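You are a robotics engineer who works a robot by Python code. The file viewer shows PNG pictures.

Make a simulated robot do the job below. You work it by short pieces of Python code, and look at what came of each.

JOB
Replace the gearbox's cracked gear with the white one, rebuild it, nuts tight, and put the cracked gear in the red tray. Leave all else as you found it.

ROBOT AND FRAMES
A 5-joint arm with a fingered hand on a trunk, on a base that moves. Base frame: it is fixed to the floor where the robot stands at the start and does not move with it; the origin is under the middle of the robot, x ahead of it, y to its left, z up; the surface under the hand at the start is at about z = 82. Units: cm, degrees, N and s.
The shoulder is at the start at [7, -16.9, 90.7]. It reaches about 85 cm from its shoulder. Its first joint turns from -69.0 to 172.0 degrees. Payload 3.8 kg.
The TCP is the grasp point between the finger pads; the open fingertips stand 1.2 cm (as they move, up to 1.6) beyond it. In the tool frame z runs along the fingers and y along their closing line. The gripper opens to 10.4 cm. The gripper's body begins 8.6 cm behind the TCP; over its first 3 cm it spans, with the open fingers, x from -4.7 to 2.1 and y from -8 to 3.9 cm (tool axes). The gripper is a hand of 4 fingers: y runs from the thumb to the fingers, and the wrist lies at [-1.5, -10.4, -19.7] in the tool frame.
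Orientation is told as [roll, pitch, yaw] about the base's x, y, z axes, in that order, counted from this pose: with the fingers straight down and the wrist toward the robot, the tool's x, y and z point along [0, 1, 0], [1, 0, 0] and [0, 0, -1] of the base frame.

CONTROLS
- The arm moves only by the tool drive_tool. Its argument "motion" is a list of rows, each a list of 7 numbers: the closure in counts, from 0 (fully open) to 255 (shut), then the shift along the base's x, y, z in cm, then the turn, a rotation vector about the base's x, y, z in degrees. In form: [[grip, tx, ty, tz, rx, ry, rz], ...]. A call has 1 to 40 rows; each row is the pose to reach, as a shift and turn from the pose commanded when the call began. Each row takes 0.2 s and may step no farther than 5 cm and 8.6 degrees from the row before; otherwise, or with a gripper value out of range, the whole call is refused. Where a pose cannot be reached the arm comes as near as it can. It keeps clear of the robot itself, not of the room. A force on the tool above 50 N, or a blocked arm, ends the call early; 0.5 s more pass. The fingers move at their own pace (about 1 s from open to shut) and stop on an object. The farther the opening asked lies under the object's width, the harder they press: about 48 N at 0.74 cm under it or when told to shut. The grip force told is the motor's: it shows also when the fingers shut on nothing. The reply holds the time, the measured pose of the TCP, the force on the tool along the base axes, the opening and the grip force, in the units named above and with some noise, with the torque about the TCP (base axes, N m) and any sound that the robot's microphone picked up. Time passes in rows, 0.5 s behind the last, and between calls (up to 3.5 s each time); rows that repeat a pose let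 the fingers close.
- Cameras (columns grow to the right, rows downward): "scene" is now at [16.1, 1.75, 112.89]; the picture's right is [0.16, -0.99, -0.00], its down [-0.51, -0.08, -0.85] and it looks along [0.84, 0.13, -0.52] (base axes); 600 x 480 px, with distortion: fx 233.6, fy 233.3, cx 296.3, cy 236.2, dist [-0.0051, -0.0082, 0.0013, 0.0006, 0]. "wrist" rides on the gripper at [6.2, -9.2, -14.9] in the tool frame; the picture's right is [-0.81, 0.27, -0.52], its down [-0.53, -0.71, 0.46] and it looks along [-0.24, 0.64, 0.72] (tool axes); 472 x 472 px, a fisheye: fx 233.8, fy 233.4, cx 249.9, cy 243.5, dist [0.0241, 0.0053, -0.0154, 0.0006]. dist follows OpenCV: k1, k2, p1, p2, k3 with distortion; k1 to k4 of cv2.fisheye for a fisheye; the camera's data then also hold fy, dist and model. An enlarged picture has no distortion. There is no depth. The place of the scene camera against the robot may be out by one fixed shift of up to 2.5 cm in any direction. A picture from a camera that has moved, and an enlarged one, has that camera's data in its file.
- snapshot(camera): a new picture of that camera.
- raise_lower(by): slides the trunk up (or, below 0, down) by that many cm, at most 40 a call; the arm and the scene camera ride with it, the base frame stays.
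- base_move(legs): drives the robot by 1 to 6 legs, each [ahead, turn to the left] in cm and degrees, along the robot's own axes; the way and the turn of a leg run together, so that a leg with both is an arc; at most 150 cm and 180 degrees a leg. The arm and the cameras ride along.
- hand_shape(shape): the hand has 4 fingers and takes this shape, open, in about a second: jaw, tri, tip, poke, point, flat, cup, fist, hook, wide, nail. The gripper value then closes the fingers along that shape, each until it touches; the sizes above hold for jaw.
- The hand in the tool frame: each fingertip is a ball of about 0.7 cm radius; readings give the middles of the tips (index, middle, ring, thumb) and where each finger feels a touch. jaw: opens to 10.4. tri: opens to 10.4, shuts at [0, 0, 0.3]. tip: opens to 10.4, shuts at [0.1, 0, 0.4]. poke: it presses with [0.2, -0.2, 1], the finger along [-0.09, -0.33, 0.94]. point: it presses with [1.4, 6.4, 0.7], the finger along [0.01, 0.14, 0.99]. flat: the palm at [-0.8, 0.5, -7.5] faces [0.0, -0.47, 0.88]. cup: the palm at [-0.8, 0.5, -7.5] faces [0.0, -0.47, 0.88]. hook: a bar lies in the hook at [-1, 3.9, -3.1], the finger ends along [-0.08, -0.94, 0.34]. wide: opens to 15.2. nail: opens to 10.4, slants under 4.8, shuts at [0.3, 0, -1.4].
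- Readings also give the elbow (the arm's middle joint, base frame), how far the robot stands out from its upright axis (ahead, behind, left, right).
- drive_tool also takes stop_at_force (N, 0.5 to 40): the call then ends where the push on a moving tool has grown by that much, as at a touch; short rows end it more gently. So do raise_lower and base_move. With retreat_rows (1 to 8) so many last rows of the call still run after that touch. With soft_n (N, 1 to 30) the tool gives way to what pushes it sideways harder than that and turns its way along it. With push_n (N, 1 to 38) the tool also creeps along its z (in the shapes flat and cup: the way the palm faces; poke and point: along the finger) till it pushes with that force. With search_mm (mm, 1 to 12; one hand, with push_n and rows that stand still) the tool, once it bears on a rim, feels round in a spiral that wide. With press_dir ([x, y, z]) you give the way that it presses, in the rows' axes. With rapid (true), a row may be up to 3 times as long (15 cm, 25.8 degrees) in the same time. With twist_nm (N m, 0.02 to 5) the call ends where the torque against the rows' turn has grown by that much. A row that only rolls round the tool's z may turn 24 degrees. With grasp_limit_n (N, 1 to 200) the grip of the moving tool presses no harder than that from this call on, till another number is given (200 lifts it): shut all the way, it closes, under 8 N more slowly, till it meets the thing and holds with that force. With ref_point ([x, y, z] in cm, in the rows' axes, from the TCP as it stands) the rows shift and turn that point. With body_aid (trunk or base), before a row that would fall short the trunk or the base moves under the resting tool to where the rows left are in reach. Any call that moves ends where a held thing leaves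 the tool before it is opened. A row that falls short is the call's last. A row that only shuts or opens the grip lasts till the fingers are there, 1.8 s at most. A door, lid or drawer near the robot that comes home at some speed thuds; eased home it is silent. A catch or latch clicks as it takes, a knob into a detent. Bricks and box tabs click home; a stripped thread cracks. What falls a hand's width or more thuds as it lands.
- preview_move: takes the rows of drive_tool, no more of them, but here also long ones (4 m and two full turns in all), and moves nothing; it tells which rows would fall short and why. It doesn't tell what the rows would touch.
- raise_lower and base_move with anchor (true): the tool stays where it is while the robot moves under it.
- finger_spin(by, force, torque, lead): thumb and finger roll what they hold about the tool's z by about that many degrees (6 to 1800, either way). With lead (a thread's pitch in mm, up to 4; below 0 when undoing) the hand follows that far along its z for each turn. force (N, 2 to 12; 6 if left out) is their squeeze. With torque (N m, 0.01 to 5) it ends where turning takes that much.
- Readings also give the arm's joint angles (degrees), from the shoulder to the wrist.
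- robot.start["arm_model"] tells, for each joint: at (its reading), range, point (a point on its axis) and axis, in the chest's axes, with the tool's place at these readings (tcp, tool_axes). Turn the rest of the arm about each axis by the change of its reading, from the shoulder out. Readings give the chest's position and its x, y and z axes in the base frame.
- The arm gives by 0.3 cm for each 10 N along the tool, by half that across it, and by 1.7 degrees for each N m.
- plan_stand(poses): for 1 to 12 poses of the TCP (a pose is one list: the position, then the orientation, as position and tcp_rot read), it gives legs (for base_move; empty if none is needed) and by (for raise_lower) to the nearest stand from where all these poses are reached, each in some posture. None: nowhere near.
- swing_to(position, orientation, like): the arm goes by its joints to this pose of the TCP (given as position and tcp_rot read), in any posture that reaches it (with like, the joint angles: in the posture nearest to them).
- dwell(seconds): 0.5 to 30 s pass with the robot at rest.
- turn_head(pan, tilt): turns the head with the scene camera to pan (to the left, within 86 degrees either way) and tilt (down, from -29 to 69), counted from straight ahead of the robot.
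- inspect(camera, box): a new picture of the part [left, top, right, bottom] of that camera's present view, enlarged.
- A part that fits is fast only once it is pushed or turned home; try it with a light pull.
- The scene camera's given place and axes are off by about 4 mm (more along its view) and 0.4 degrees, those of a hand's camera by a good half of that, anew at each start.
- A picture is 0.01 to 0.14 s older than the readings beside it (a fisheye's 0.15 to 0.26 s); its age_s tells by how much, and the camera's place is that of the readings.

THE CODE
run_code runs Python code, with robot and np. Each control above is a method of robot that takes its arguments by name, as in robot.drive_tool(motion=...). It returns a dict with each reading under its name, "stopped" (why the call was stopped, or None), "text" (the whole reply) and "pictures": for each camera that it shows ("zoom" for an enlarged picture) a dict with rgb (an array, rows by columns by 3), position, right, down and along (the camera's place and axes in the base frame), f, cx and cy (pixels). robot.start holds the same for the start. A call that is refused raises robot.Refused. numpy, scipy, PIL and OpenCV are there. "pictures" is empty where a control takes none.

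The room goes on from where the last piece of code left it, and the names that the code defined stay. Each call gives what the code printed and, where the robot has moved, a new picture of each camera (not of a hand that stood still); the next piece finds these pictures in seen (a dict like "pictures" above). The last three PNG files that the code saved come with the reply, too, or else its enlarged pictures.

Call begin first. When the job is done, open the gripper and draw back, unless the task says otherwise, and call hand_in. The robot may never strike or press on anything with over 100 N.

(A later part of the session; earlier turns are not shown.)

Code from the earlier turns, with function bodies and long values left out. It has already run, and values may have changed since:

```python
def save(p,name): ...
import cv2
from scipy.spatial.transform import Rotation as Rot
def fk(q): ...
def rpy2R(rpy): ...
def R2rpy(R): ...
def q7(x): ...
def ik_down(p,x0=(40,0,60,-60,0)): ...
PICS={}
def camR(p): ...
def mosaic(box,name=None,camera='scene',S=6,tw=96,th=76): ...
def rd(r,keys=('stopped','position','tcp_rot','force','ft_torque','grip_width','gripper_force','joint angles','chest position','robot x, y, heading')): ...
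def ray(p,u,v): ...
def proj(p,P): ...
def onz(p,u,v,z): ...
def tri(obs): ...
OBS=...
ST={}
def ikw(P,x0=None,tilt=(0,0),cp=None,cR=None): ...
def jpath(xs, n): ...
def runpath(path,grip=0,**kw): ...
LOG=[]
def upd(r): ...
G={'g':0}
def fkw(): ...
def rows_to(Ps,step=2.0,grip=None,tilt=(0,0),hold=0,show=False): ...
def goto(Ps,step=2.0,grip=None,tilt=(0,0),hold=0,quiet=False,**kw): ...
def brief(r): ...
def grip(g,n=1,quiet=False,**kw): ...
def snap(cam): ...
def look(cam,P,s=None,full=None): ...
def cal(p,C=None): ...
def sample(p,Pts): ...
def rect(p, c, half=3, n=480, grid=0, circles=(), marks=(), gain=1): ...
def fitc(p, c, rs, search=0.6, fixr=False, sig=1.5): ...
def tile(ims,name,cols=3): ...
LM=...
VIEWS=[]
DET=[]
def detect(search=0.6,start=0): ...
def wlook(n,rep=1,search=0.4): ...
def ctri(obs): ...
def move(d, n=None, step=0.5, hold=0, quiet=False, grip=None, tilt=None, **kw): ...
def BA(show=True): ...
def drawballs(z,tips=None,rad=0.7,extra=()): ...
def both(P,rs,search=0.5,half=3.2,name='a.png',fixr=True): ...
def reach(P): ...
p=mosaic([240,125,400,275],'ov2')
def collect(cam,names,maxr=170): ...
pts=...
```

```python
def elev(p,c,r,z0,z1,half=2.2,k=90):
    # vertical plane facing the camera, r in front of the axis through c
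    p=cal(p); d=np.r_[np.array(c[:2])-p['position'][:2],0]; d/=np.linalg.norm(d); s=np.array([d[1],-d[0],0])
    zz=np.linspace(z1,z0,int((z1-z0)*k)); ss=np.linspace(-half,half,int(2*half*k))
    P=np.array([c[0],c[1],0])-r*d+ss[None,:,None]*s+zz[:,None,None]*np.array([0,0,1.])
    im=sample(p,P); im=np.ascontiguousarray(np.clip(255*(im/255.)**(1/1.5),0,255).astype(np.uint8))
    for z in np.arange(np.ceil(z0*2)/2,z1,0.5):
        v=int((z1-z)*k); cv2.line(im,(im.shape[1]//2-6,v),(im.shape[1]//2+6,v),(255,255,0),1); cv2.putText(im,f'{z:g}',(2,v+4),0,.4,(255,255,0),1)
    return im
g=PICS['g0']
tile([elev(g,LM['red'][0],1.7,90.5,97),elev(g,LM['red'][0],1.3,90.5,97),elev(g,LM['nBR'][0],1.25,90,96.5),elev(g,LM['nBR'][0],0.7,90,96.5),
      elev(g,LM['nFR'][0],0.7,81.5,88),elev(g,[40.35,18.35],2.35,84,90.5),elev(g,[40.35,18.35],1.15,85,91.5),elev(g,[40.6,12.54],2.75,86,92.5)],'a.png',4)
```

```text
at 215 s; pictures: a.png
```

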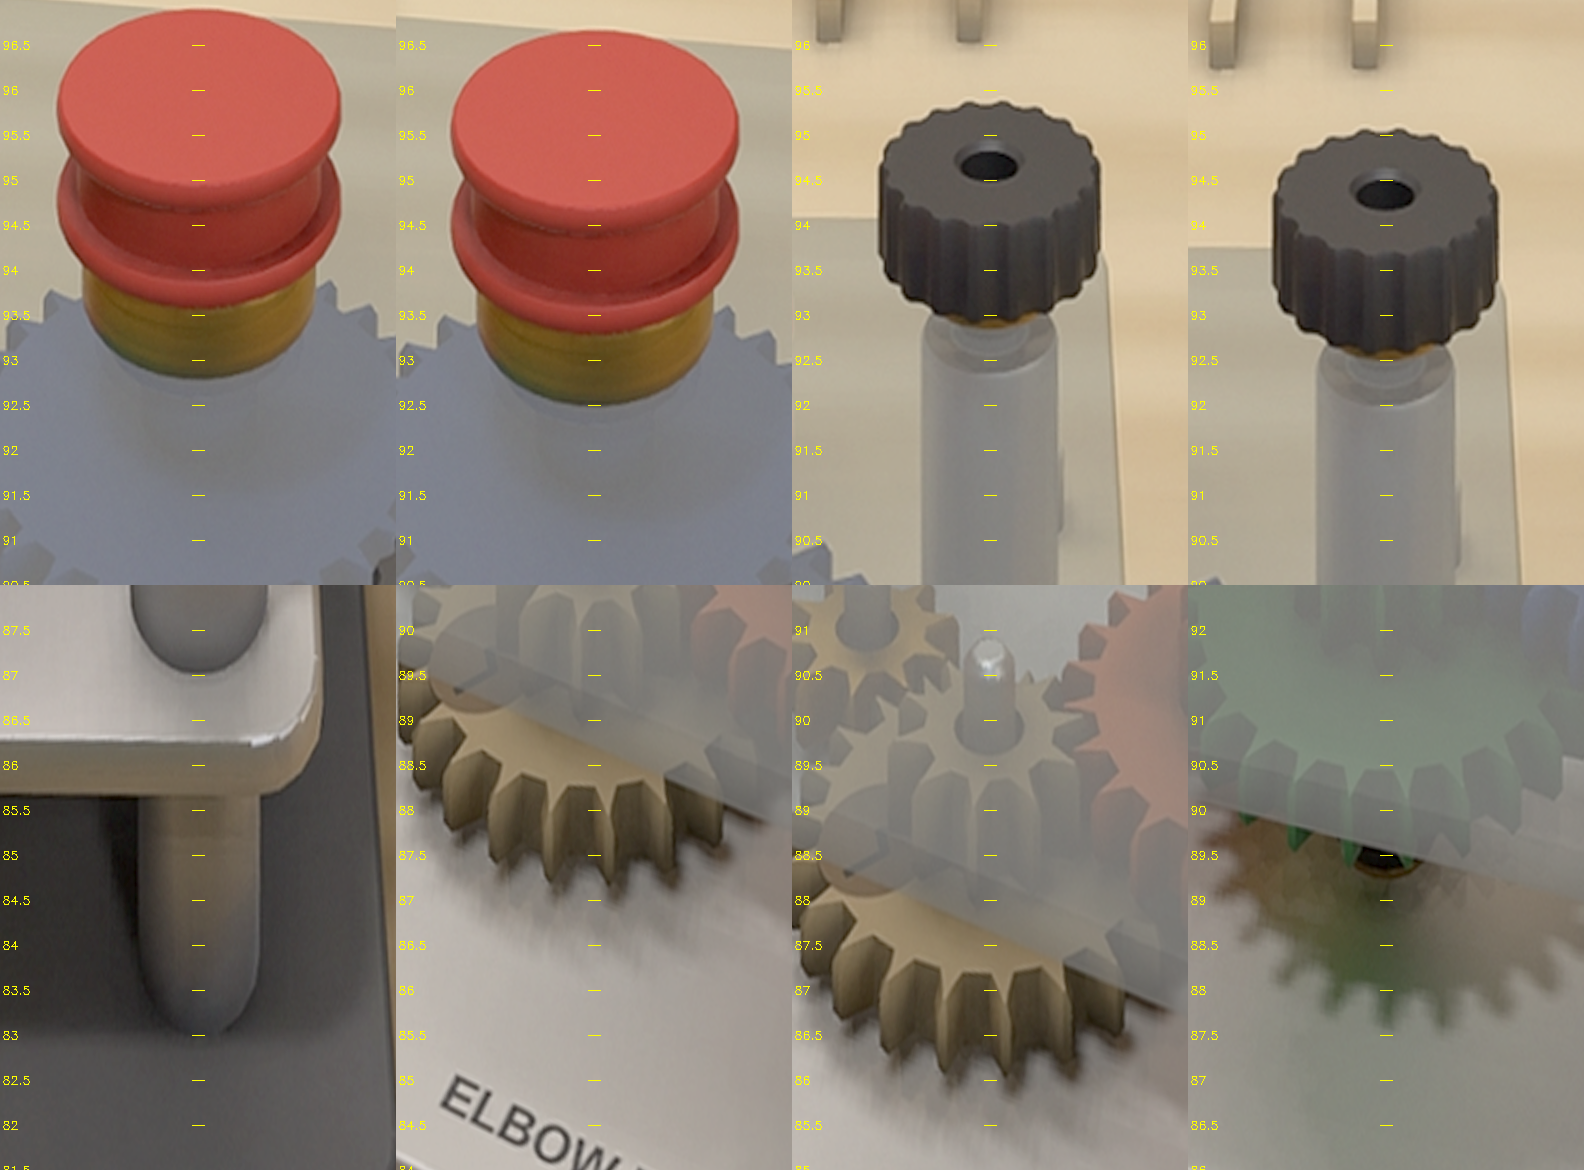

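```python
def wfit(P,rs,search=0.5,fixr=True,show=None,half=3.0):
    upd(robot.dwell(seconds=0.5))
    z=look('wrist',P); c,r_,s=fitc(z,P,rs,search=search,fixr=fixr); t=z['tR'].T@(c-z['tcp'])
    print('wrist fit',c,r_,round(s,2),'tool',t)
    if show is not None: show+= [drawballs(z),rect(z,P,half=half,n=472,circles=[(c[0],c[1],a) for a in r_],gain=1.3)]
    return c,t,z
def center(P,rs,want=(0,0),tol=0.07,n=3,show=None,**kw):
    for i in range(n):
        c,t,z=wfit(P,rs,show=show if i==0 else None,**kw)
        e=z['tR']@np.array([t[0]-want[0],t[1]-want[1],0]); e[2]=0
        if np.linalg.norm(e)<tol: break
        move(e,quiet=True)
    return c,t,z
grip(147)
Rd=LM['red'][0]
goto([[Rd[0],Rd[1],99],[Rd[0],Rd[1],96.8]],step=1.5)
ims=[]; center(Rd,[1.66],show=ims)
r=move([0,0,94.62-ST['p'][2]],step=0.25,stop_at_force=2,tilt=(0,0))
wfit(Rd,[1.66],show=ims); tile(ims,'a.png',4)
```

```text
p [44.04, 5.92, 101.03] rot [-0.1, 0.0, -14.2] F [-1.4, -0.5, 0.7] T [0.01, -0.01, -0.01] w 4.4 gf 0.1  {'mean force': [-0.13, 0.05, -0.18]}
p [42.79, 9.42, 96.75] rot [-0.2, 0.0, -5.2] F [-1.2, 0.5, 0.7] T [0.03, 0.02, 0.0] w 4.38 gf 0.1  
wrist fit [42.76  9.56 94.94] [1.66] 0.42 tool [ 0.16 -0.04  1.82]
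wrist fit [42.87  9.48 94.94] [1.66] 0.4 tool [-0.08  0.09  1.7 ]
wrist fit [42.87  9.53 94.94] [1.66] 0.41 tool [ 0.06 -0.12  1.71]
p [42.8, 9.52, 94.55] rot [0.1, 0.1, -4.6] F [0.3, 0.7, 0.2] T [0.0, 0.03, 0.0] w 4.38 gf 0.0  
wrist fit [42.76  9.49 94.94] [1.66] 0.3 tool [-0.   -0.03 -0.4 ]
at 223 s; pictures: scene, wrist, a.png
```

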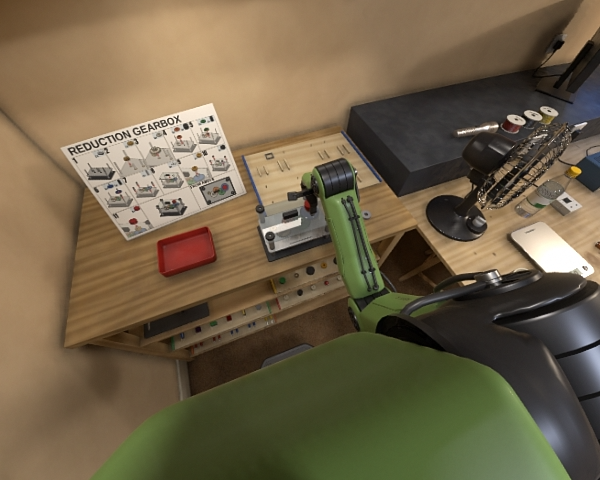

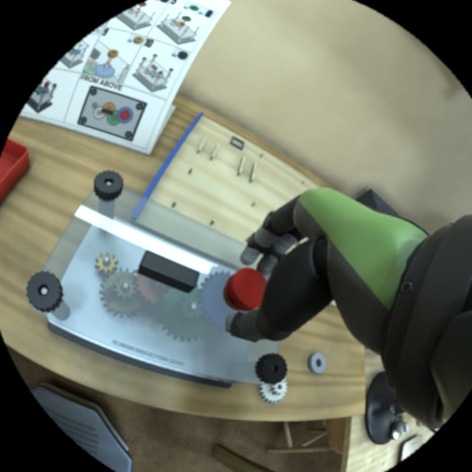

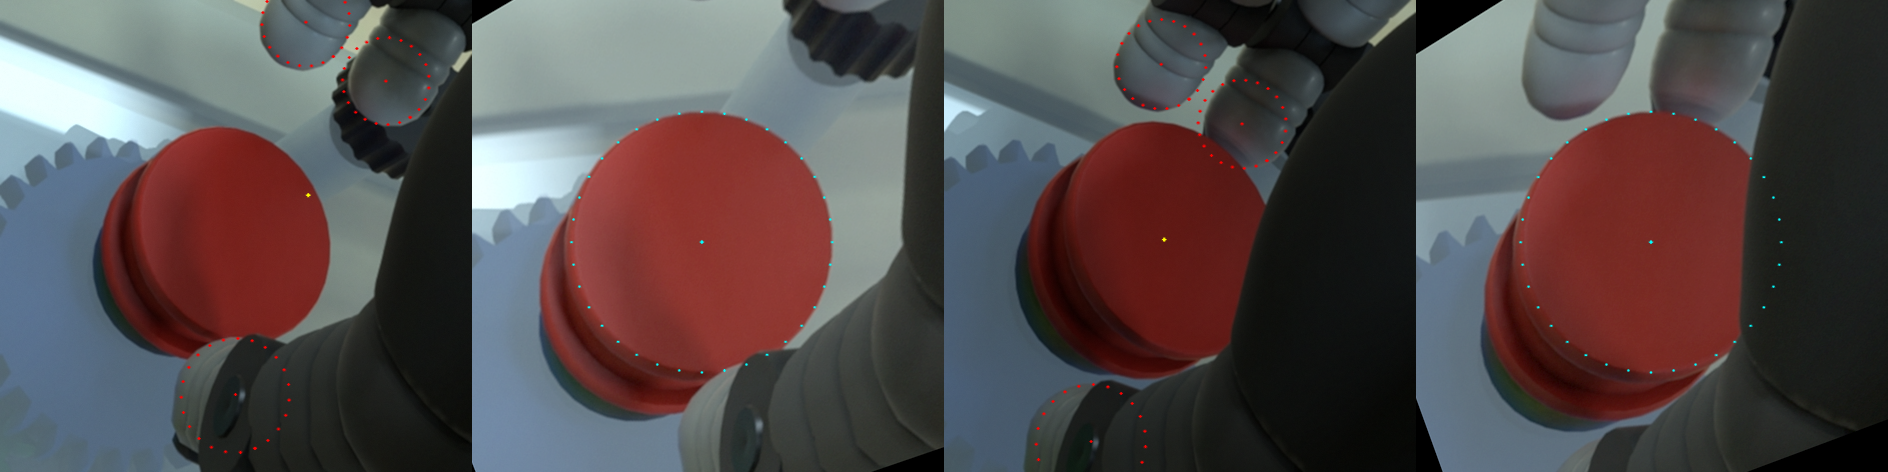

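```python
r=grip(255,n=3,grasp_limit_n=16); print(r['fingertips'])
ims=[]; wfit(Rd,[1.66],show=ims)
REC={'red_grasp':(ST['p'].copy(),ST['r']['tcp_rot'])}
r=move([0,0,0.5],step=0.1,stop_at_force=10,hold=2,tilt=(0,0))
wfit(Rd+[0,0,ST['p'][2]-REC['red_grasp'][0][2]],[1.66],show=ims); tile(ims,'a.png',4)
```

```text
p [42.82, 9.48, 94.57] rot [0.0, 0.0, -4.6] F [0.0, 0.2, 0.4] T [0.01, 0.02, 0.03] w 2.62 gf 11.1  {'mean force': [0.06, -0.02, 0.01], 'touch': [[0.66, 1.62, 0.44], [-0.68, 1.61, 0.28], None, [-0.05, -1.59, 0.16]]}
[[0.88, 1.86, 0.39], [-0.93, 1.96, 0.21], [-2.46, -0.7, -6.03], [-0.03, -1.98, 0.29]]
wrist fit [42.84  9.52 94.94] [1.66] 0.26 tool [ 0.03  0.02 -0.37]
p [42.88, 9.58, 95.18] rot [0.0, 0.0, -4.6] F [0.4, 0.6, -0.1] T [0.0, -0.01, 0.04] w 2.59 gf 11.2  {'mean force': [0.02, 0.42, -0.66], 'touch': [[0.71, 1.6, 0.43], [-0.74, 1.6, 0.29], None, [-0.06, -1.62, 0.2]]}
wrist fit [42.83  9.43 95.55] [1.66] 0.25 tool [-0.15 -0.04 -0.37]
at 227 s; pictures: scene, wrist, a.png
```

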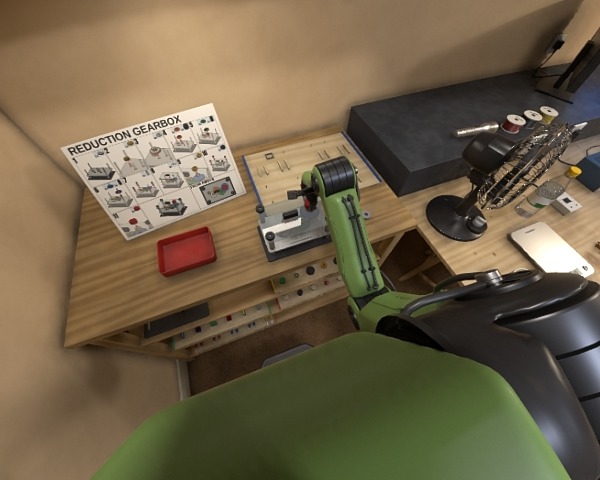

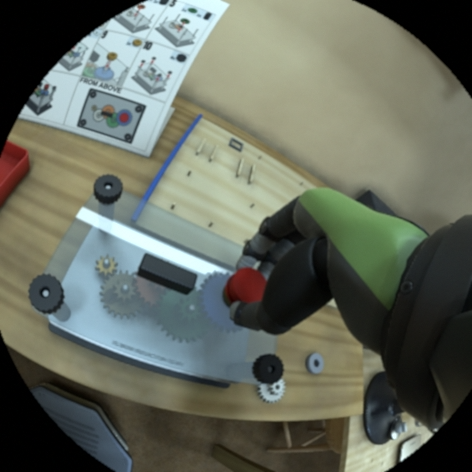

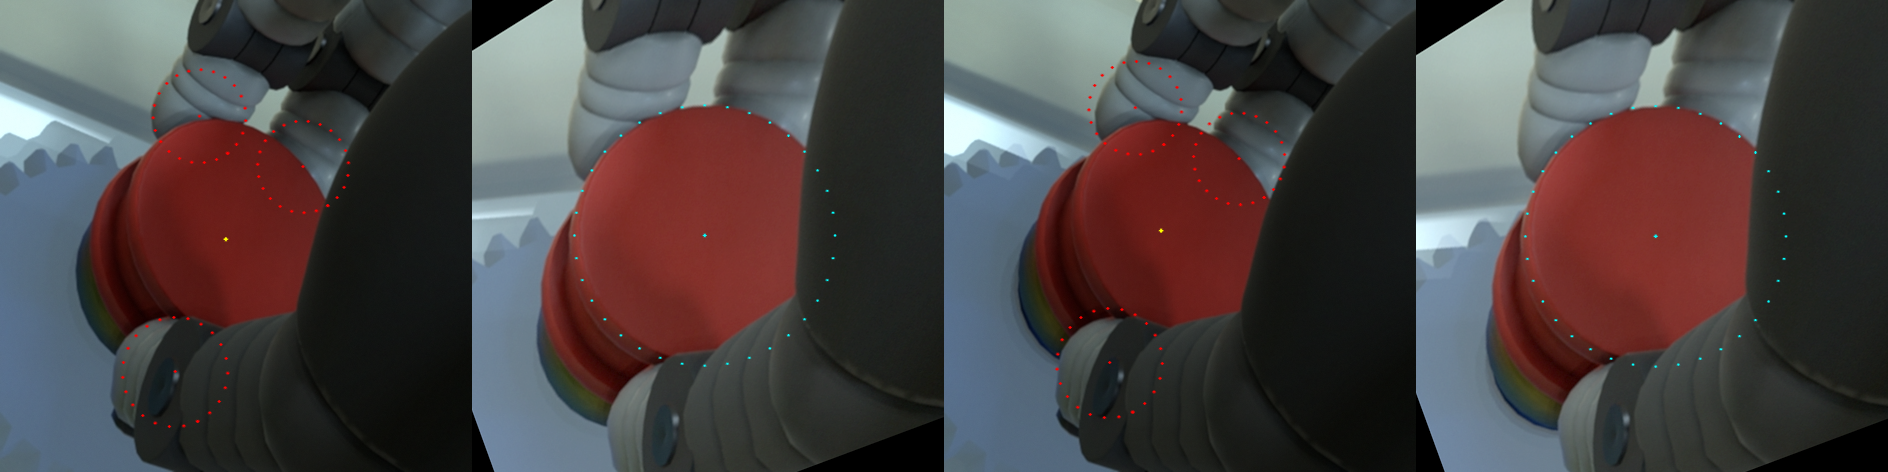

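```python
WV=[d for d in DET if d[1]['cam']=='wrist' and d[4]]
mp=np.array([d[1]['tR'].T@(d[1]['position']-d[1]['tcp']) for d in WV]); mR=Rot.from_matrix([d[1]['tR'].T@d[1]['Rm'].T for d in WV])
MP=mp.mean(0); MR=mR.mean().as_matrix(); print(MP,mp.std(0),MR.T,(mR*mR.mean().inv()).as_rotvec(degrees=True).std(0))
def findlog(z):
    for r in LOG[::-1]:
        if 'position' in r and np.allclose(r['position'],z['tcp'],atol=1e-6): return r
def withpose(z,p,R):
    q=dict(z); Rm=(R@MR).T; q.update(position=p+R@MP,right=Rm[0],down=Rm[1],along=Rm[2],Rm=Rm); return q
def camtool(z):
    R=z['Rm'].T@MR.T; return np.array(z['position'])-R@MP,R
E={k:[] for k in 'abcd'}; PP=[]
for n,z,uv,s,ok in WV:
    r=findlog(z); t,R,_=fk(r['joint angles']); cR=np.array(r['chest axes']).T; pf=np.array(r['chest position'])+cR@t; Rf=cR@R
    pc,Rc=camtool(z); PP.append(np.r_[pc-z['tcp'],pf-z['tcp'],pf-pc])
    for k,zz in dict(a=z,b=withpose(z,z['tcp'],z['tR']),c=withpose(z,pf,Rf),d=withpose(z,(pc+z['tcp'])/2,Rot.from_matrix([Rc,z['tR']]).mean().as_matrix())).items():
        o,d=ray(cal(zz),*uv); w=LM[n][0]-o; E[k].append(w-d*(w@d))
for k in E: print(k,np.mean(E[k],0),np.std(E[k],0))
print(np.mean(PP,0),np.std(PP,0))
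```

```text
[  6.19  -9.23 -14.98] [0.08 0.08 0.06] [[-0.81  0.27 -0.52]
 [-0.53 -0.71  0.46]
 [-0.24  0.65  0.72]] [0.07 0.09 0.07]
a [ 0. -0.  0.] [0.04 0.09 0.04]
b [ 0.01 -0.01 -0.  ] [0.05 0.07 0.04]
c [-0.09 -0.07 -0.03] [0.06 0.06 0.05]
d [ 0.01 -0.01 -0.  ] [0.03 0.07 0.03]
[ 0.01 -0.   -0.    0.09  0.07  0.05  0.07  0.07  0.05] [0.07 0.08 0.06 0.08 0.07 0.08 0.09 0.09 0.07]
at 227 s; pictures: none, as the robot has not moved
```

```python
MR=camR(dict(right=MR[:,0],down=MR[:,1],along=MR[:,2])).T
def fused(pw=None):
    pw=robot.snapshot(camera='wrist')['pictures']['wrist'] if pw is None else pw
    R=camR(pw).T@MR.T; pc=np.array(pw['position'])-R@MP; pf,Rf=fkw()
    Rm_=Rot.from_matrix([R,ST['R'],Rf]).mean().as_matrix()
    pc=np.array(pw['position'])-Rm_@MP
    return (pc*0.8+ST['p']+(pf-np.array([0.09,0.07,0.05]))*0.7)/2.5,Rm_
def snap(cam):
    p=dict(robot.snapshot(camera=cam)['pictures'][cam]); p['cam']=cam; p['Rm']=camR(p); p['cR']=ST['cR'].copy()
    t,R=fused(p if cam=='wrist' else None); p['tcp']=t; p['tR']=R
    if cam=='wrist': p=withpose(p,t,R)
    return p
_look=look
def look(cam,P,s=None,full=None):
    full=snap(cam) if full is None else full
    z=_look(cam,P,s,full)
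    if z is not None and cam=='wrist': z=withpose(z,full['tcp'],full['tR'])
    return z
def inhand(zt,rs,search=0.5,show=None,fixr=True,xy=(0,0),half=3.0):
    full=snap('wrist'); P=full['tcp']+full['tR']@np.array([xy[0],xy[1],zt])
    z=look('wrist',P,full=full); c,r_,s=fitc(z,P,rs,search=search,fixr=fixr); t=z['tR'].T@(c-z['tcp'])
    print('in hand',t,r_,round(s,2),'world',c)
    if show is not None: show+= [drawballs(z),rect(z,P,half=half,n=472,circles=[(c[0],c[1],a) for a in r_],gain=1.3)]
    return t,c
ims=[]
inhand(-0.37,[1.66])
r=move([0,0,1.5],step=0.15,stop_at_force=8,tilt=(0,0)); inhand(-0.37,[1.66],show=ims)
r=move([0,0,3],step=0.5,stop_at_force=8,tilt=(0,0)); inhand(-0.37,[1.66])
ims+=[look('wrist',[42.83,9.48,94])['rgb'],look('scene',[42.83,9.48,95])['rgb']]
tile(ims,'a.png',4)
```

```text
in hand [-0.07  0.07 -0.37] [1.66] 0.25 world [42.86  9.47 95.51]
p [42.81, 9.62, 96.69] rot [-0.1, -0.1, -4.6] F [0.0, 0.5, -0.3] T [0.02, 0.0, 0.0] w 2.52 gf 15.5  {'touch': [[0.67, 1.61, 0.29], [-0.72, 1.53, 0.45], None, [-0.11, -1.56, 0.06]], 'heard': 'pop'}
in hand [-0.12  0.06 -0.37] [1.66] 0.25 world [42.84  9.45 97.  ]
p [42.82, 9.59, 99.62] rot [0.0, 0.0, -5.3] F [-1.0, 0.1, 0.0] T [0.01, 0.01, 0.01] w 2.52 gf 16.0  {'touch': [[0.71, 1.55, 0.29], [-0.72, 1.63, 0.37], None, [-0.03, -1.6, 0.16]]}
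in hand [-0.11  0.07 -0.37] [1.66] 0.25 world [42.83  9.45 99.96]
at 231 s; pictures: scene, wrist
```

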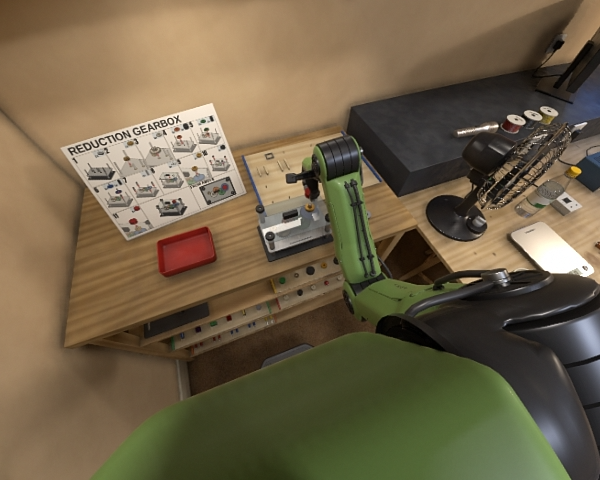

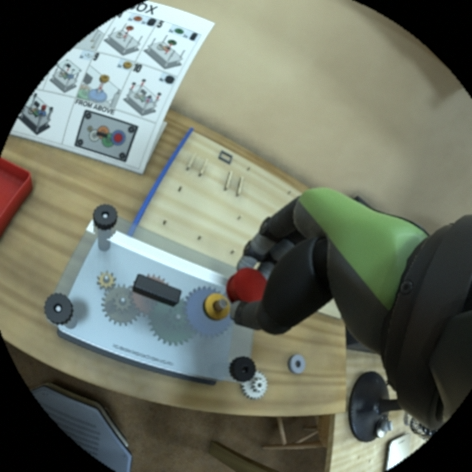

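View /workdir/runs/start0/a.png

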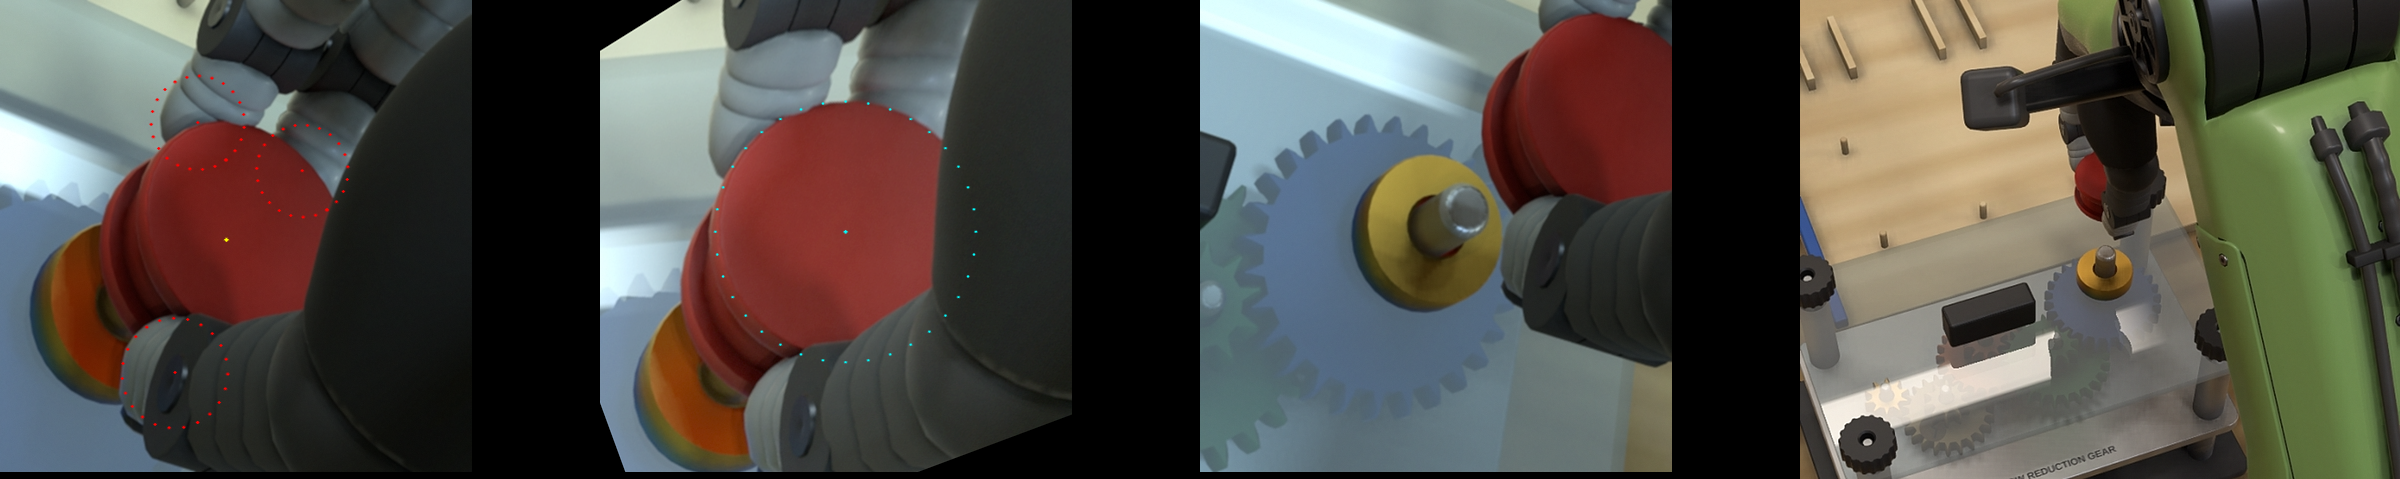

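```python
def putdown(xy,ztouch,gopen,via=None,ztravel=99.5,up=3,stop=1.5,ims=None):
    pts=[[ST['p'][0],ST['p'][1],max(ztravel,ST['p'][2])]] if ST['p'][2]<ztravel-0.5 else []
    pts+= list(via) if via else []
    pts+=[[xy[0],xy[1],ztravel]]
    r=goto(pts,step=2,quiet=True)
    if r['stopped']: brief(r); return r
    r=goto([[xy[0],xy[1],ztouch+1.0]],step=1.5,quiet=True)
    if r['stopped']: brief(r); return r
    r=goto([[xy[0],xy[1],ztouch-0.6]],step=0.1,stop_at_force=stop)
    return r
def release(gopen,up=3,ims=None):
    if ims is not None: ims.append(look('wrist',ST['p'])['rgb'])
    p=fused()[0]; rot=ST['r']['tcp_rot']
    r=grip(gopen,n=2)
    if ims is not None: ims.append(look('wrist',ST['p'])['rgb'])
    r=move([0,0,up],step=0.5,tilt=(0,0))
    if ims is not None: ims.append(look('wrist',p)['rgb'])
    return p,rot
LM['shaft']=(np.array([42.83,9.48,94.6]),[0.33])
ims=[]
r=putdown((60.5,15.5),84.15,150)
if r['stopped'] and 'force on the tool changed' in r['stopped']:
    REC['red_park']=release(150,ims=ims); tile(ims,'a.png',3)
```

```text
p [60.51, 15.55, 84.09] rot [0.1, 0.0, 5.1] F [0.4, 0.2, -0.3] T [-0.02, -0.01, 0.01] w 2.52 gf 16.2 STOP:stopped in row 12: the force on the tool changed by as much as was asked; the commanded pose now lies on the row's line, as far along as the tool got {'touch': [[0.78, 1.56, 0.36], [-0.68, 1.76, 0.45], None, [0.01, -1.61, 0.08]], 'stopped in row 12': "the force on the tool changed by as much as was asked; the commanded pose now lies on the row's line, as far along as the tool got"}
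p [60.51, 15.54, 84.09] rot [0.1, 0.0, 5.1] F [0.2, 0.0, -0.6] T [-0.02, 0.01, 0.03] w 3.86 gf 0.1  {'mean force': [-0.26, 0.01, 0.58]}
p [60.49, 15.46, 87.09] rot [0.1, 0.0, 5.1] F [0.4, -0.1, -0.1] T [0.01, 0.01, 0.0] w 4.34 gf 0.0
at 242 s; pictures: scene, wrist, a.png
```

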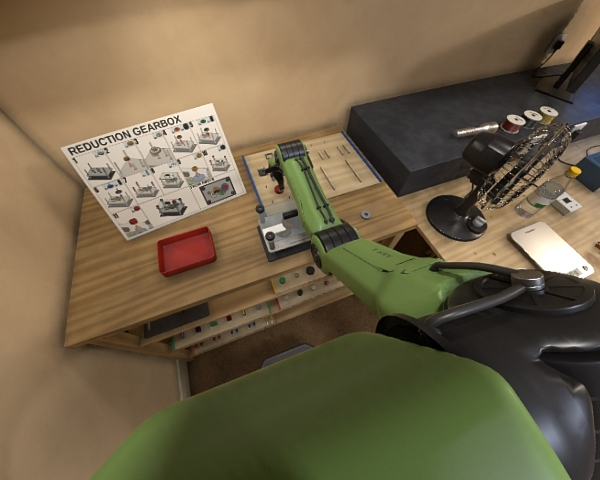

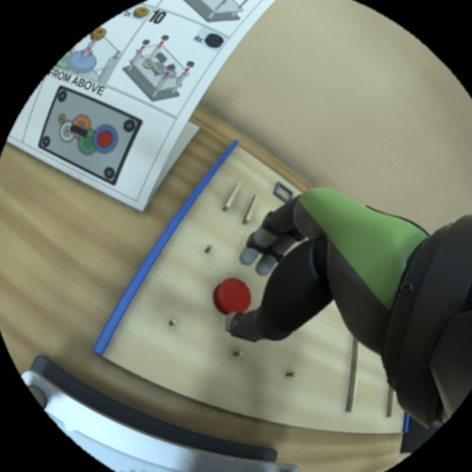

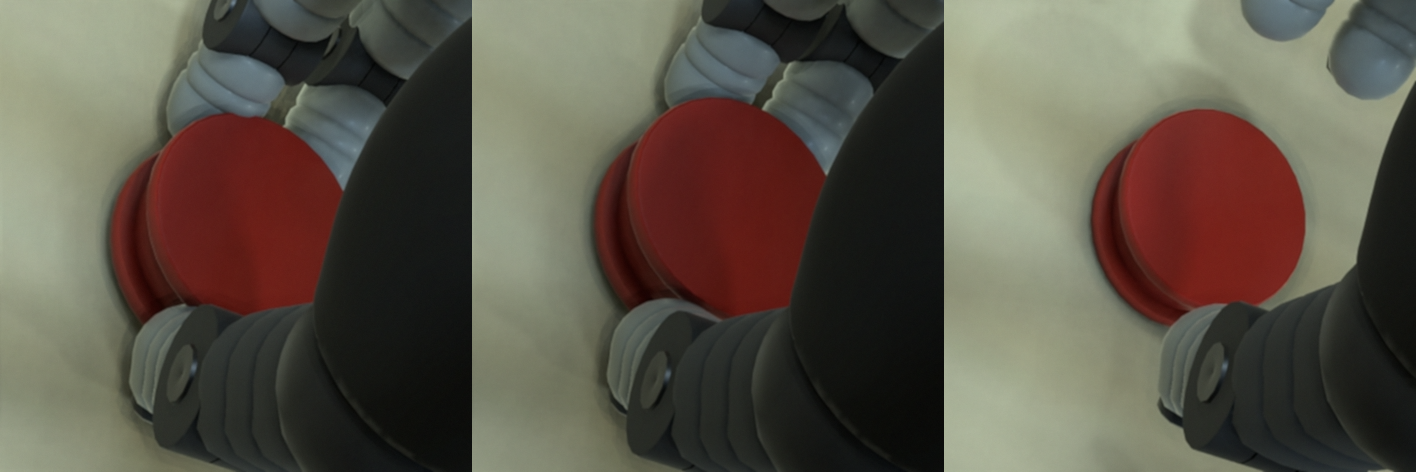

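```python
goto([[60.5,15.5,99],[46,20,99]],quiet=True)
upd(robot.hand_shape(shape='tip')); G['g']=0; grip(165)
N=LM['nFL'][0]
def refine(P,rs,want=(0,0),n=2,tol=0.06,show=None,**kw):
    return center(P,rs,want=want,tol=tol,n=n,show=show,**kw)
goto([[N[0],N[1],98.5],[N[0],N[1],95.6]],step=1.5)
ims=[]; c,t,z=wfit(N,[0.4,1.2],show=ims)
e=z['tR']@np.array([t[0],t[1],0])
r=move([[e[0],e[1],-0.3],[e[0],e[1],93.92-z['tcp'][2]]],step=0.25,stop_at_force=2,tilt=(0,0))
wfit(N,[0.4,1.2],show=ims); tile(ims,'a.png',4)
tile([look('scene',N)['rgb']],'b.png')
```

```text
p [46.08, 20.09, 99.15] rot [0.2, -0.2, 17.8] F [0.6, 1.6, 0.3] T [-0.01, -0.01, -0.02] w 3.55 gf 0.0  {'mean force': [0.0, -0.15, -0.07]}
p [42.49, 20.9, 98.72] rot [0.0, 0.0, 21.7] F [-0.9, 0.5, 0.5] T [0.01, 0.01, 0.01] w 3.56 gf 0.1  {'out of reach, approached as far as the arm can': "row 3 (row 3: the arm would meet the robot's body; short by 0.4 cm and 0.0 degrees)"}
wrist fit [35.78 22.71 93.94] [0.4 1.2] 0.58 tool [ 4.14 -5.6   4.84]
Traceback (most recent call last):
  File "code40", line 10, in <module>
    r=move([[e[0],e[1],-0.3],[e[0],e[1],93.92-z['tcp'][2]]],step=0.25,stop_at_force=2,tilt=(0,0))
  File "code21", line 9, in move
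    r=upd(robot.drive_tool(motion=rows,**kw))
          ~~~~~~~~~~~~~~~~^^^^^^^^^^^^^^^^^^
Refused: the rows must be a list of 1 to 40 entries
at 250 s; pictures: scene, wrist, 508_zoom.png
```

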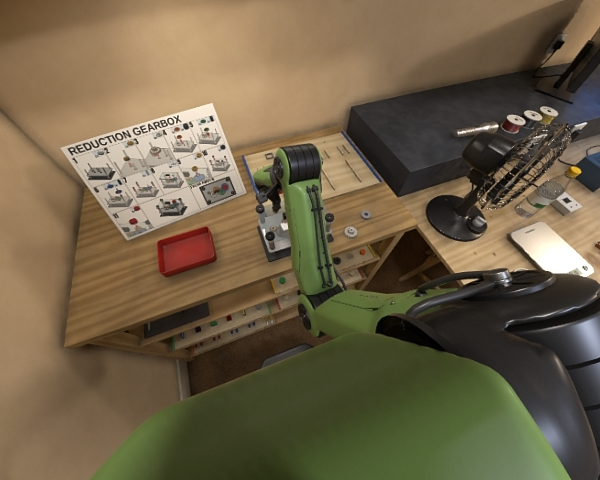

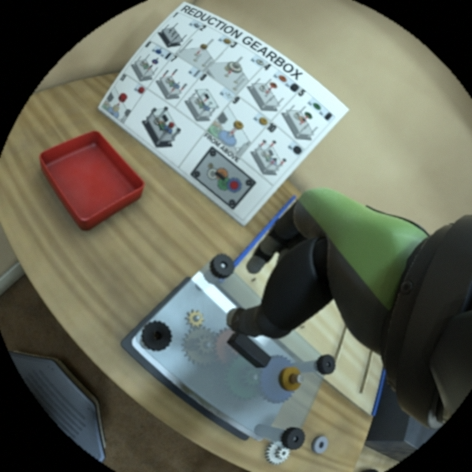

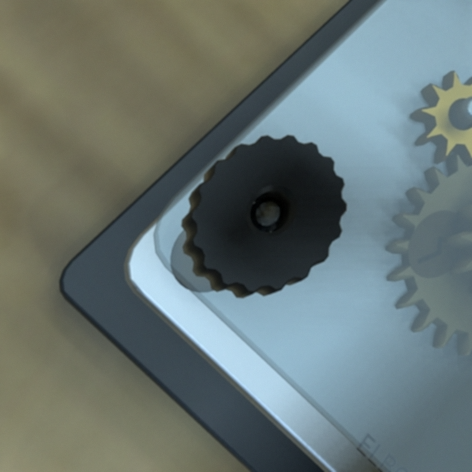

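```python
def chk(r):
    if any('out of reach' in k for k in r): brief(r); raise Exception('fell short')
    return r
_goto=goto; _move=move
def goto(*a,**k): return chk(_goto(*a,**k))
def move(*a,**k): return chk(_move(*a,**k))
def pv(Ps,step=3): return robot.preview_move(motion=rows_to(Ps,step))['text'].split('\n')[0]
def c2w(x,y,z): 
    P=ST['cp']+ST['cR']@np.array([x,y,0]); P[2]=z; return P
def w2c(P): return (ST['cR'].T@(np.array(P)-ST['cp']))
print({n:w2c(LM[n][0]) for n in ('nFL','nBL','nFR','nBR')})
for x in (43,45,50,55):
  for z in (89,94,98):
    ok=None
    for y in np.arange(-14,-2,1.):
        try: s=pv([c2w(52,-14,98),c2w(x,-14,z),c2w(x,y,z)])
        except Exception as e: s=str(e)
        if 'every row' not in s: break
        ok=y
    print(x,z,'ok to',ok,s[:100],np.round(ikw(c2w(x,y,z))[0]))
```

```text
{'nFL': array([ 45.5 ,  -6.04, -35.55]), 'nBL': array([ 55.51,  -5.96, -35.55]), 'nFR': array([ 45.61, -23.61, -35.5 ]), 'nBR': array([ 55.57, -23.54, -35.47])}
43 89 ok to -10.0 would fall short: row 11 (row 11: the arm would meet the robot's body; short by 0.8 cm and 2.0 degre [ -4. -11. 126. -87. -19.]
43 94 ok to -10.0 would fall short: row 10 (row 10: the arm would meet the robot's body; short by 1.0 cm and 3.0 degre [  2. -12. 132. -99. -20.]
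43 98 ok to -10.0 would fall short: row 9 (row 9: the arm would meet the robot's body; short by 1.2 cm and 4.0 degrees [   8.  -12.  136. -109.  -20.]
45 89 ok to -10.0 would fall short: row 10 (row 10: the arm would meet the robot's body; short by 0.4 cm and 1.0 degre [ -0. -11. 123. -87. -18.]
45 94 ok to -10.0 would fall short: row 9 (row 9: the arm would meet the robot's body; short by 0.7 cm and 2.0 degrees [  5. -11. 129. -98. -19.]
45 98 ok to -10.0 would fall short: row 9 (row 9: the arm would meet the robot's body; short by 1.0 cm and 3.0 degrees [  10.  -11.  132. -107.  -19.]
50 89 ok to -9.0 would fall short: row 10 (row 10: the arm would meet the robot's body; short by 0.5 cm and 1.0 degre [  8. -11. 113. -85. -18.]
50 94 ok to -9.0 would fall short: row 8 (row 8: the arm would meet the robot's body; short by 1.0 cm and 2.0 degrees [ 12. -11. 119. -96. -18.]
50 98 ok to -9.0 would fall short: row 7 (row 7: the arm would meet the robot's body; short by 1.2 cm and 3.0 degrees [  17.  -11.  122. -104.  -18.]
55 89 ok to -8.0 would fall short: row 10 (row 10: the arm would meet the robot's body; short by 0.7 cm and 1.0 degre [ 16. -10. 102. -82. -17.]
55 94 ok to -8.0 would fall short: row 8 (row 8: the arm would meet the robot's body; short by 0.7 cm and 2.0 degrees [ 20. -11. 107. -92. -17.]
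55 98 ok to -7.0 would fall short: row 8 (row 8: the arm would meet the robot's body; short by 1.0 cm and 2.0 degrees [ 24. -12. 110. -99. -19.]
at 250 s; pictures: scene, wrist
```

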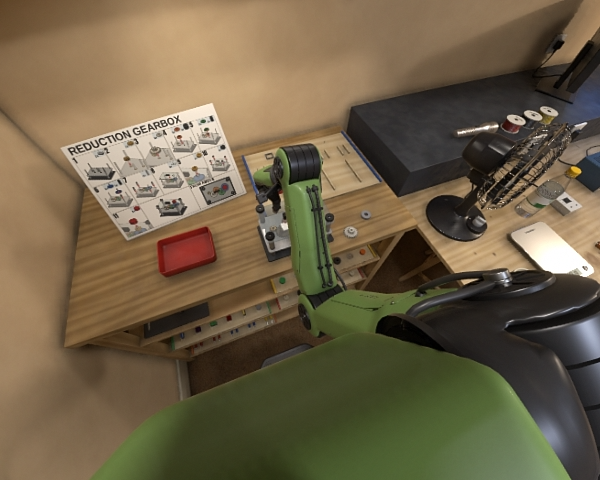

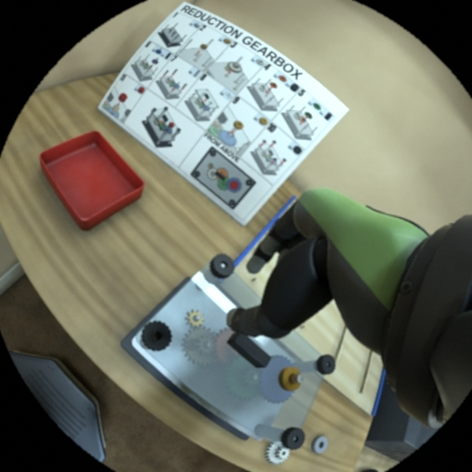

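```python
goto([[42.5,16,100]],quiet=True)
r=upd(robot.base_move(legs=[[0,7]])); rd(r)
upd(robot.turn_head(pan=-27,tilt=58))
print({n:w2c(LM[n][0]) for n in ('nFL','nBL','nFR','nBR')})
for n in ('nFL','nBL','nFR','nBR'):
    P=LM[n][0]; print(n,pv([[P[0],P[1],98],[P[0],P[1],93.5]]),reach([P[0],P[1],94]))
for x in (38,41.7,45.4,49.1):
    try: print(x,pv([[46,0,98],[x,-14,94],[x,-18,91],[x,-18,83.3]]),reach([x,-18,83.3]))
    except Exception as e: print(e)
```

```text
{'stopped': None, 'position': [43.18, 22.58, 99.96], 'tcp_rot': [0.0, -0.1, 17.5], 'force': [0.5, 0.7, 0.4], 'ft_torque': [-0.02, -0.02, 0.03], 'grip_width': 3.56, 'gripper_force': 0.0, 'joint angles': [21.1, -3.3, 0.0, 122.0, 0.0, -106.2, -5.1], 'chest position': [-9.99, 24.51, 129.6], 'robot x, y, heading': [-9.79, 24.4, 12.3]}
{'nFL': array([ 44.37, -11.52, -35.54]), 'nBL': array([ 54.31, -12.65, -35.54]), 'nFR': array([ 42.34, -28.97, -35.5 ]), 'nBR': array([ 52.24, -30.11, -35.47])}
nFL every row is in reach [  4.  -7. 131. -98. -12.] err 0.00 rpy [-0.   -0.   22.08] elbow [ 4.5  14.7  96.06] wrist [ 26.69  17.43 113.73]
nBL every row is in reach [ 18.  -4. 111. -92.  -6.] err 0.00 rpy [-0.  -0.  18.1] elbow [12.86 14.51 98.16] wrist [ 36.3   19.07 113.73]
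nFR every row is in reach [  -0.   24.  132. -103.   43.] err 0.00 rpy [  0.    -0.   -24.14] elbow [ 6.21 -3.37 98.5 ] wrist [ 27.35   8.17 113.73]
nBR every row is in reach [ 15.  20. 112. -96.  33.] err 0.00 rpy [  0.    -0.   -20.41] elbow [13.73  0.68 99.41] wrist [ 37.1    8.48 113.73]
38 every row is in reach [  10.   37.   81. -110.  111.] err 0.00 rpy [  -0.03   -2.25 -111.5 ] elbow [ 12.29  -8.76 103.32] wrist [ 40.73  -7.01 102.6 ]
41.7 every row is in reach [  11.   37.   81. -100.   97.] err 0.00 rpy [  0.     0.   -94.89] elbow [ 12.65  -8.94 103.61] wrist [ 41.1   -7.45 103.02]
45.4 every row is in reach [ 12.  38.  78. -88.  82.] err 0.00 rpy [  0.    -0.   -77.71] elbow [ 13.24  -8.89 103.87] wrist [ 41.72  -8.1  103.02]
49.1 every row is in reach [ 17.  37.  72. -79.  72.] err 0.00 rpy [  0.    -0.   -67.42] elbow [ 15.25  -7.98 104.32] wrist [ 43.71  -8.92 103.02]
at 253 s; pictures: scene, wrist
```

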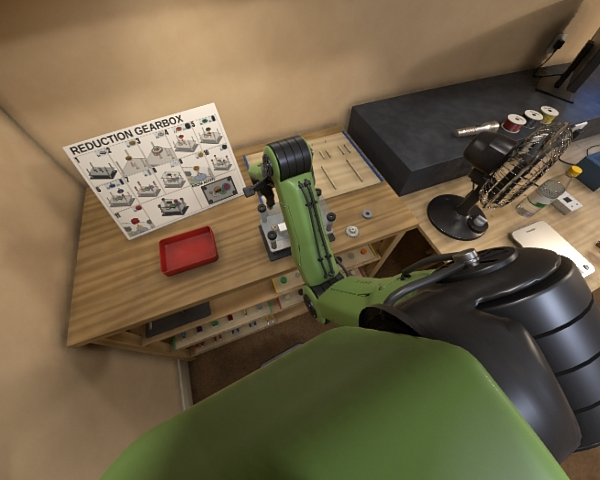

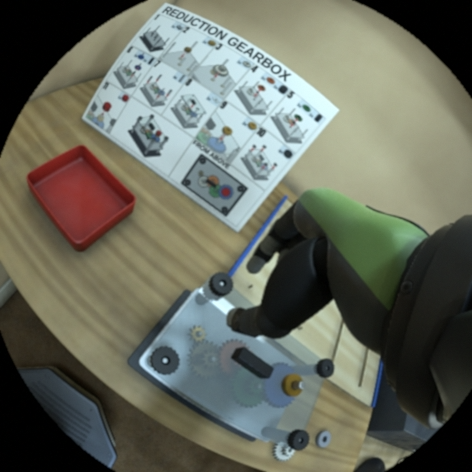

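```python
def approach(P,rs,ztcp,want=(0,0),hover=1.6,ztravel=98.5,ims=None,search=0.5,stop=2):
    # P: centre of the feature on top of the part
    P=np.array(P,float)
    pts=[[P[0],P[1],ztravel]] if ztravel else []
    r=goto(pts+[[P[0],P[1],P[2]+hover]],step=1.5,quiet=True)
    if r['stopped']: brief(r); raise Exception('stopped')
    c,t,z=wfit(P,rs,search=search,show=ims)
    e=z['tR']@np.array([t[0]-want[0],t[1]-want[1],0])
    assert np.linalg.norm(e)<0.8
    r=move([[e[0],e[1],-0.2],[e[0],e[1],ztcp-z['tcp'][2]]],step=0.25,stop_at_force=stop,tilt=(0,0))
    return wfit(P,rs,search=search,show=ims)
ims=[]; c,t,z=approach(LM['nFL'][0],[0.4,1.2],93.92,ims=ims); tile(ims,'a.png',4)
tile([look('scene',N)['rgb']],'b.png')
```

```text
wrist fit [35.83 22.78 93.94] [0.4 1.2] 0.61 tool [ 0.01 -0.01  1.79]
p [35.95, 22.74, 93.87] rot [-0.1, 0.1, 22.3] F [-0.5, -0.3, 0.8] T [0.03, -0.02, -0.03] w 3.55 gf 0.0  
wrist fit [35.9  22.71 93.94] [0.4 1.2] 0.64 tool [-0.02 -0.04 -0.11]
at 258 s; pictures: scene, wrist, a.png, b.png
```

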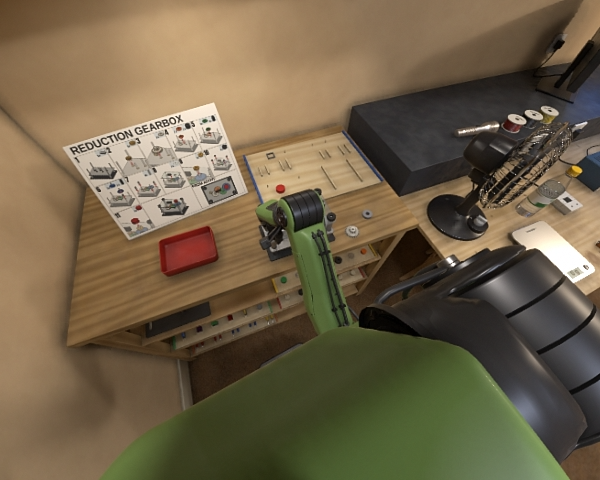

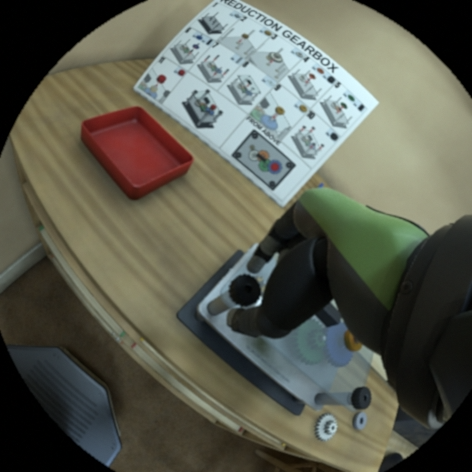

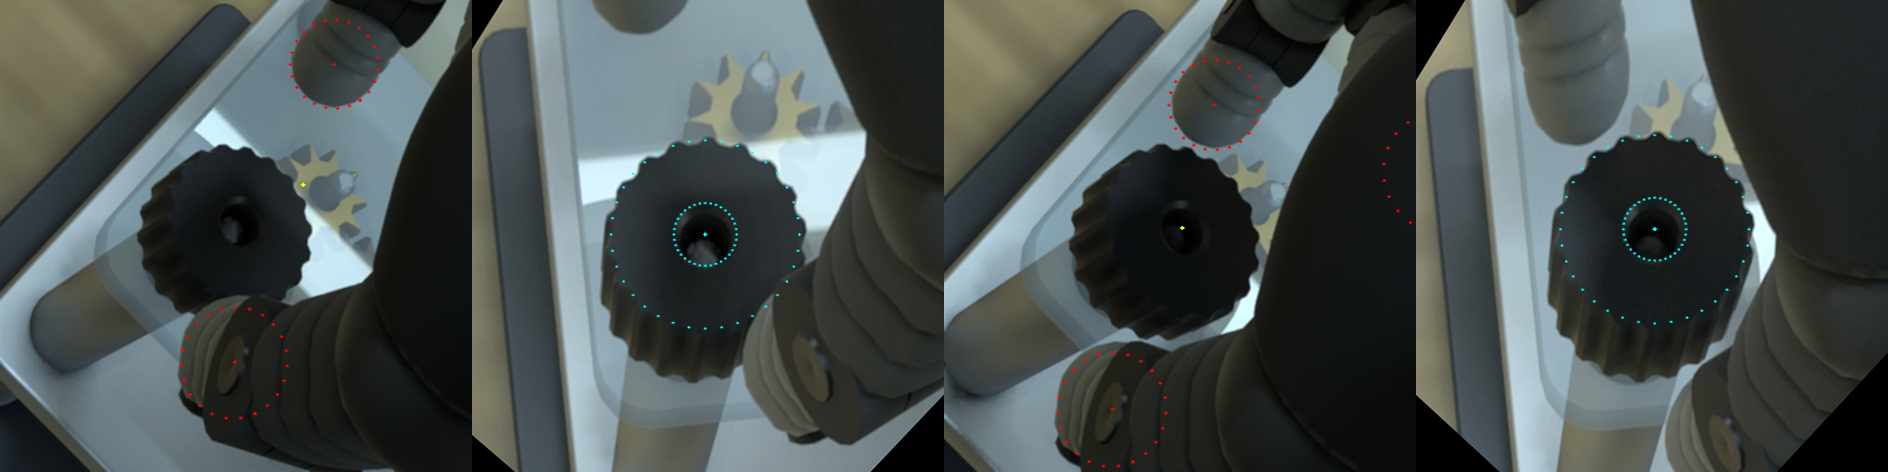

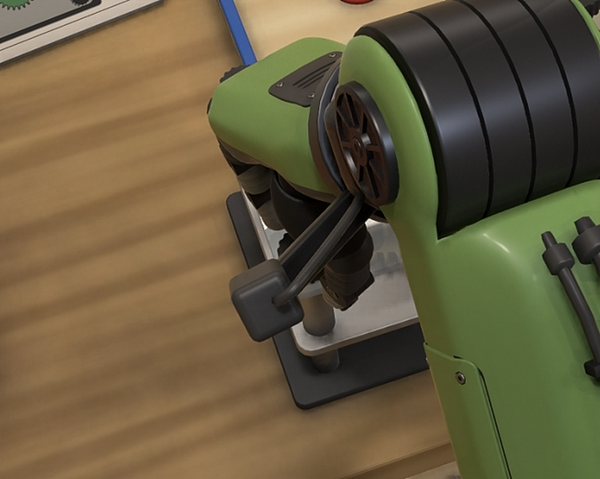

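```python
z0=z
r=upd(robot.finger_spin(by=-180,force=10,lead=-1.0)); print(r['text'])
ims=[]; c,t,z=wfit(LM['nFL'][0],[0.4,1.2],show=ims); tile([z0['rgb']]+ims,'a.png',4)
```

```text
time_s: 260.8
position: [35.97, 22.75, 93.83]
tcp_rot: [0.0, 0.1, 22.0]
force: [0.6, -0.5, 0.2]
mean force: [0.85, -1.83, 0.52]
ft_torque: [-0.01, -0.05, 0.02]
grip_width: 1.41
gripper_force: 9.9
shape: tip
fingertips: [[0.03, 1.32, 0.39], [-0.89, -0.15, -5.92], [-2.56, -0.44, -6.53], [-0.24, -1.48, 0.29]]
touch: [[0.04, 1.21, 0.46], -, -, [-0.12, -1.37, 0.36]]
joint angles: [3.8, -6.9, 0.0, 130.6, 0.0, -98.1, -11.5]
elbow: [4.93, 14.48, 95.92]
trunk travel left (down, up): [-74.7, 19.3]
robot x, y, heading: [-9.79, 24.4, 12.2]
stands out: [49.1, 27.2, 30.9, 30.9]
chest position: [-9.96, 24.62, 129.49]
chest axes: [[0.9774, 0.2112, -0.0002], [-0.2112, 0.9774, 0.0003], [0.0003, -0.0003, 1.0]]
head pan, tilt: [-27.0, 57.9]
fingers rolled: 0.0
strokes: 0
stopped: the wrist has no room to roll
wrist fit [35.92 22.74 93.94] [0.4 1.2] 0.54 tool [ 0.07 -0.01 -0.06]
at 261 s; pictures: scene, wrist, a.png
```

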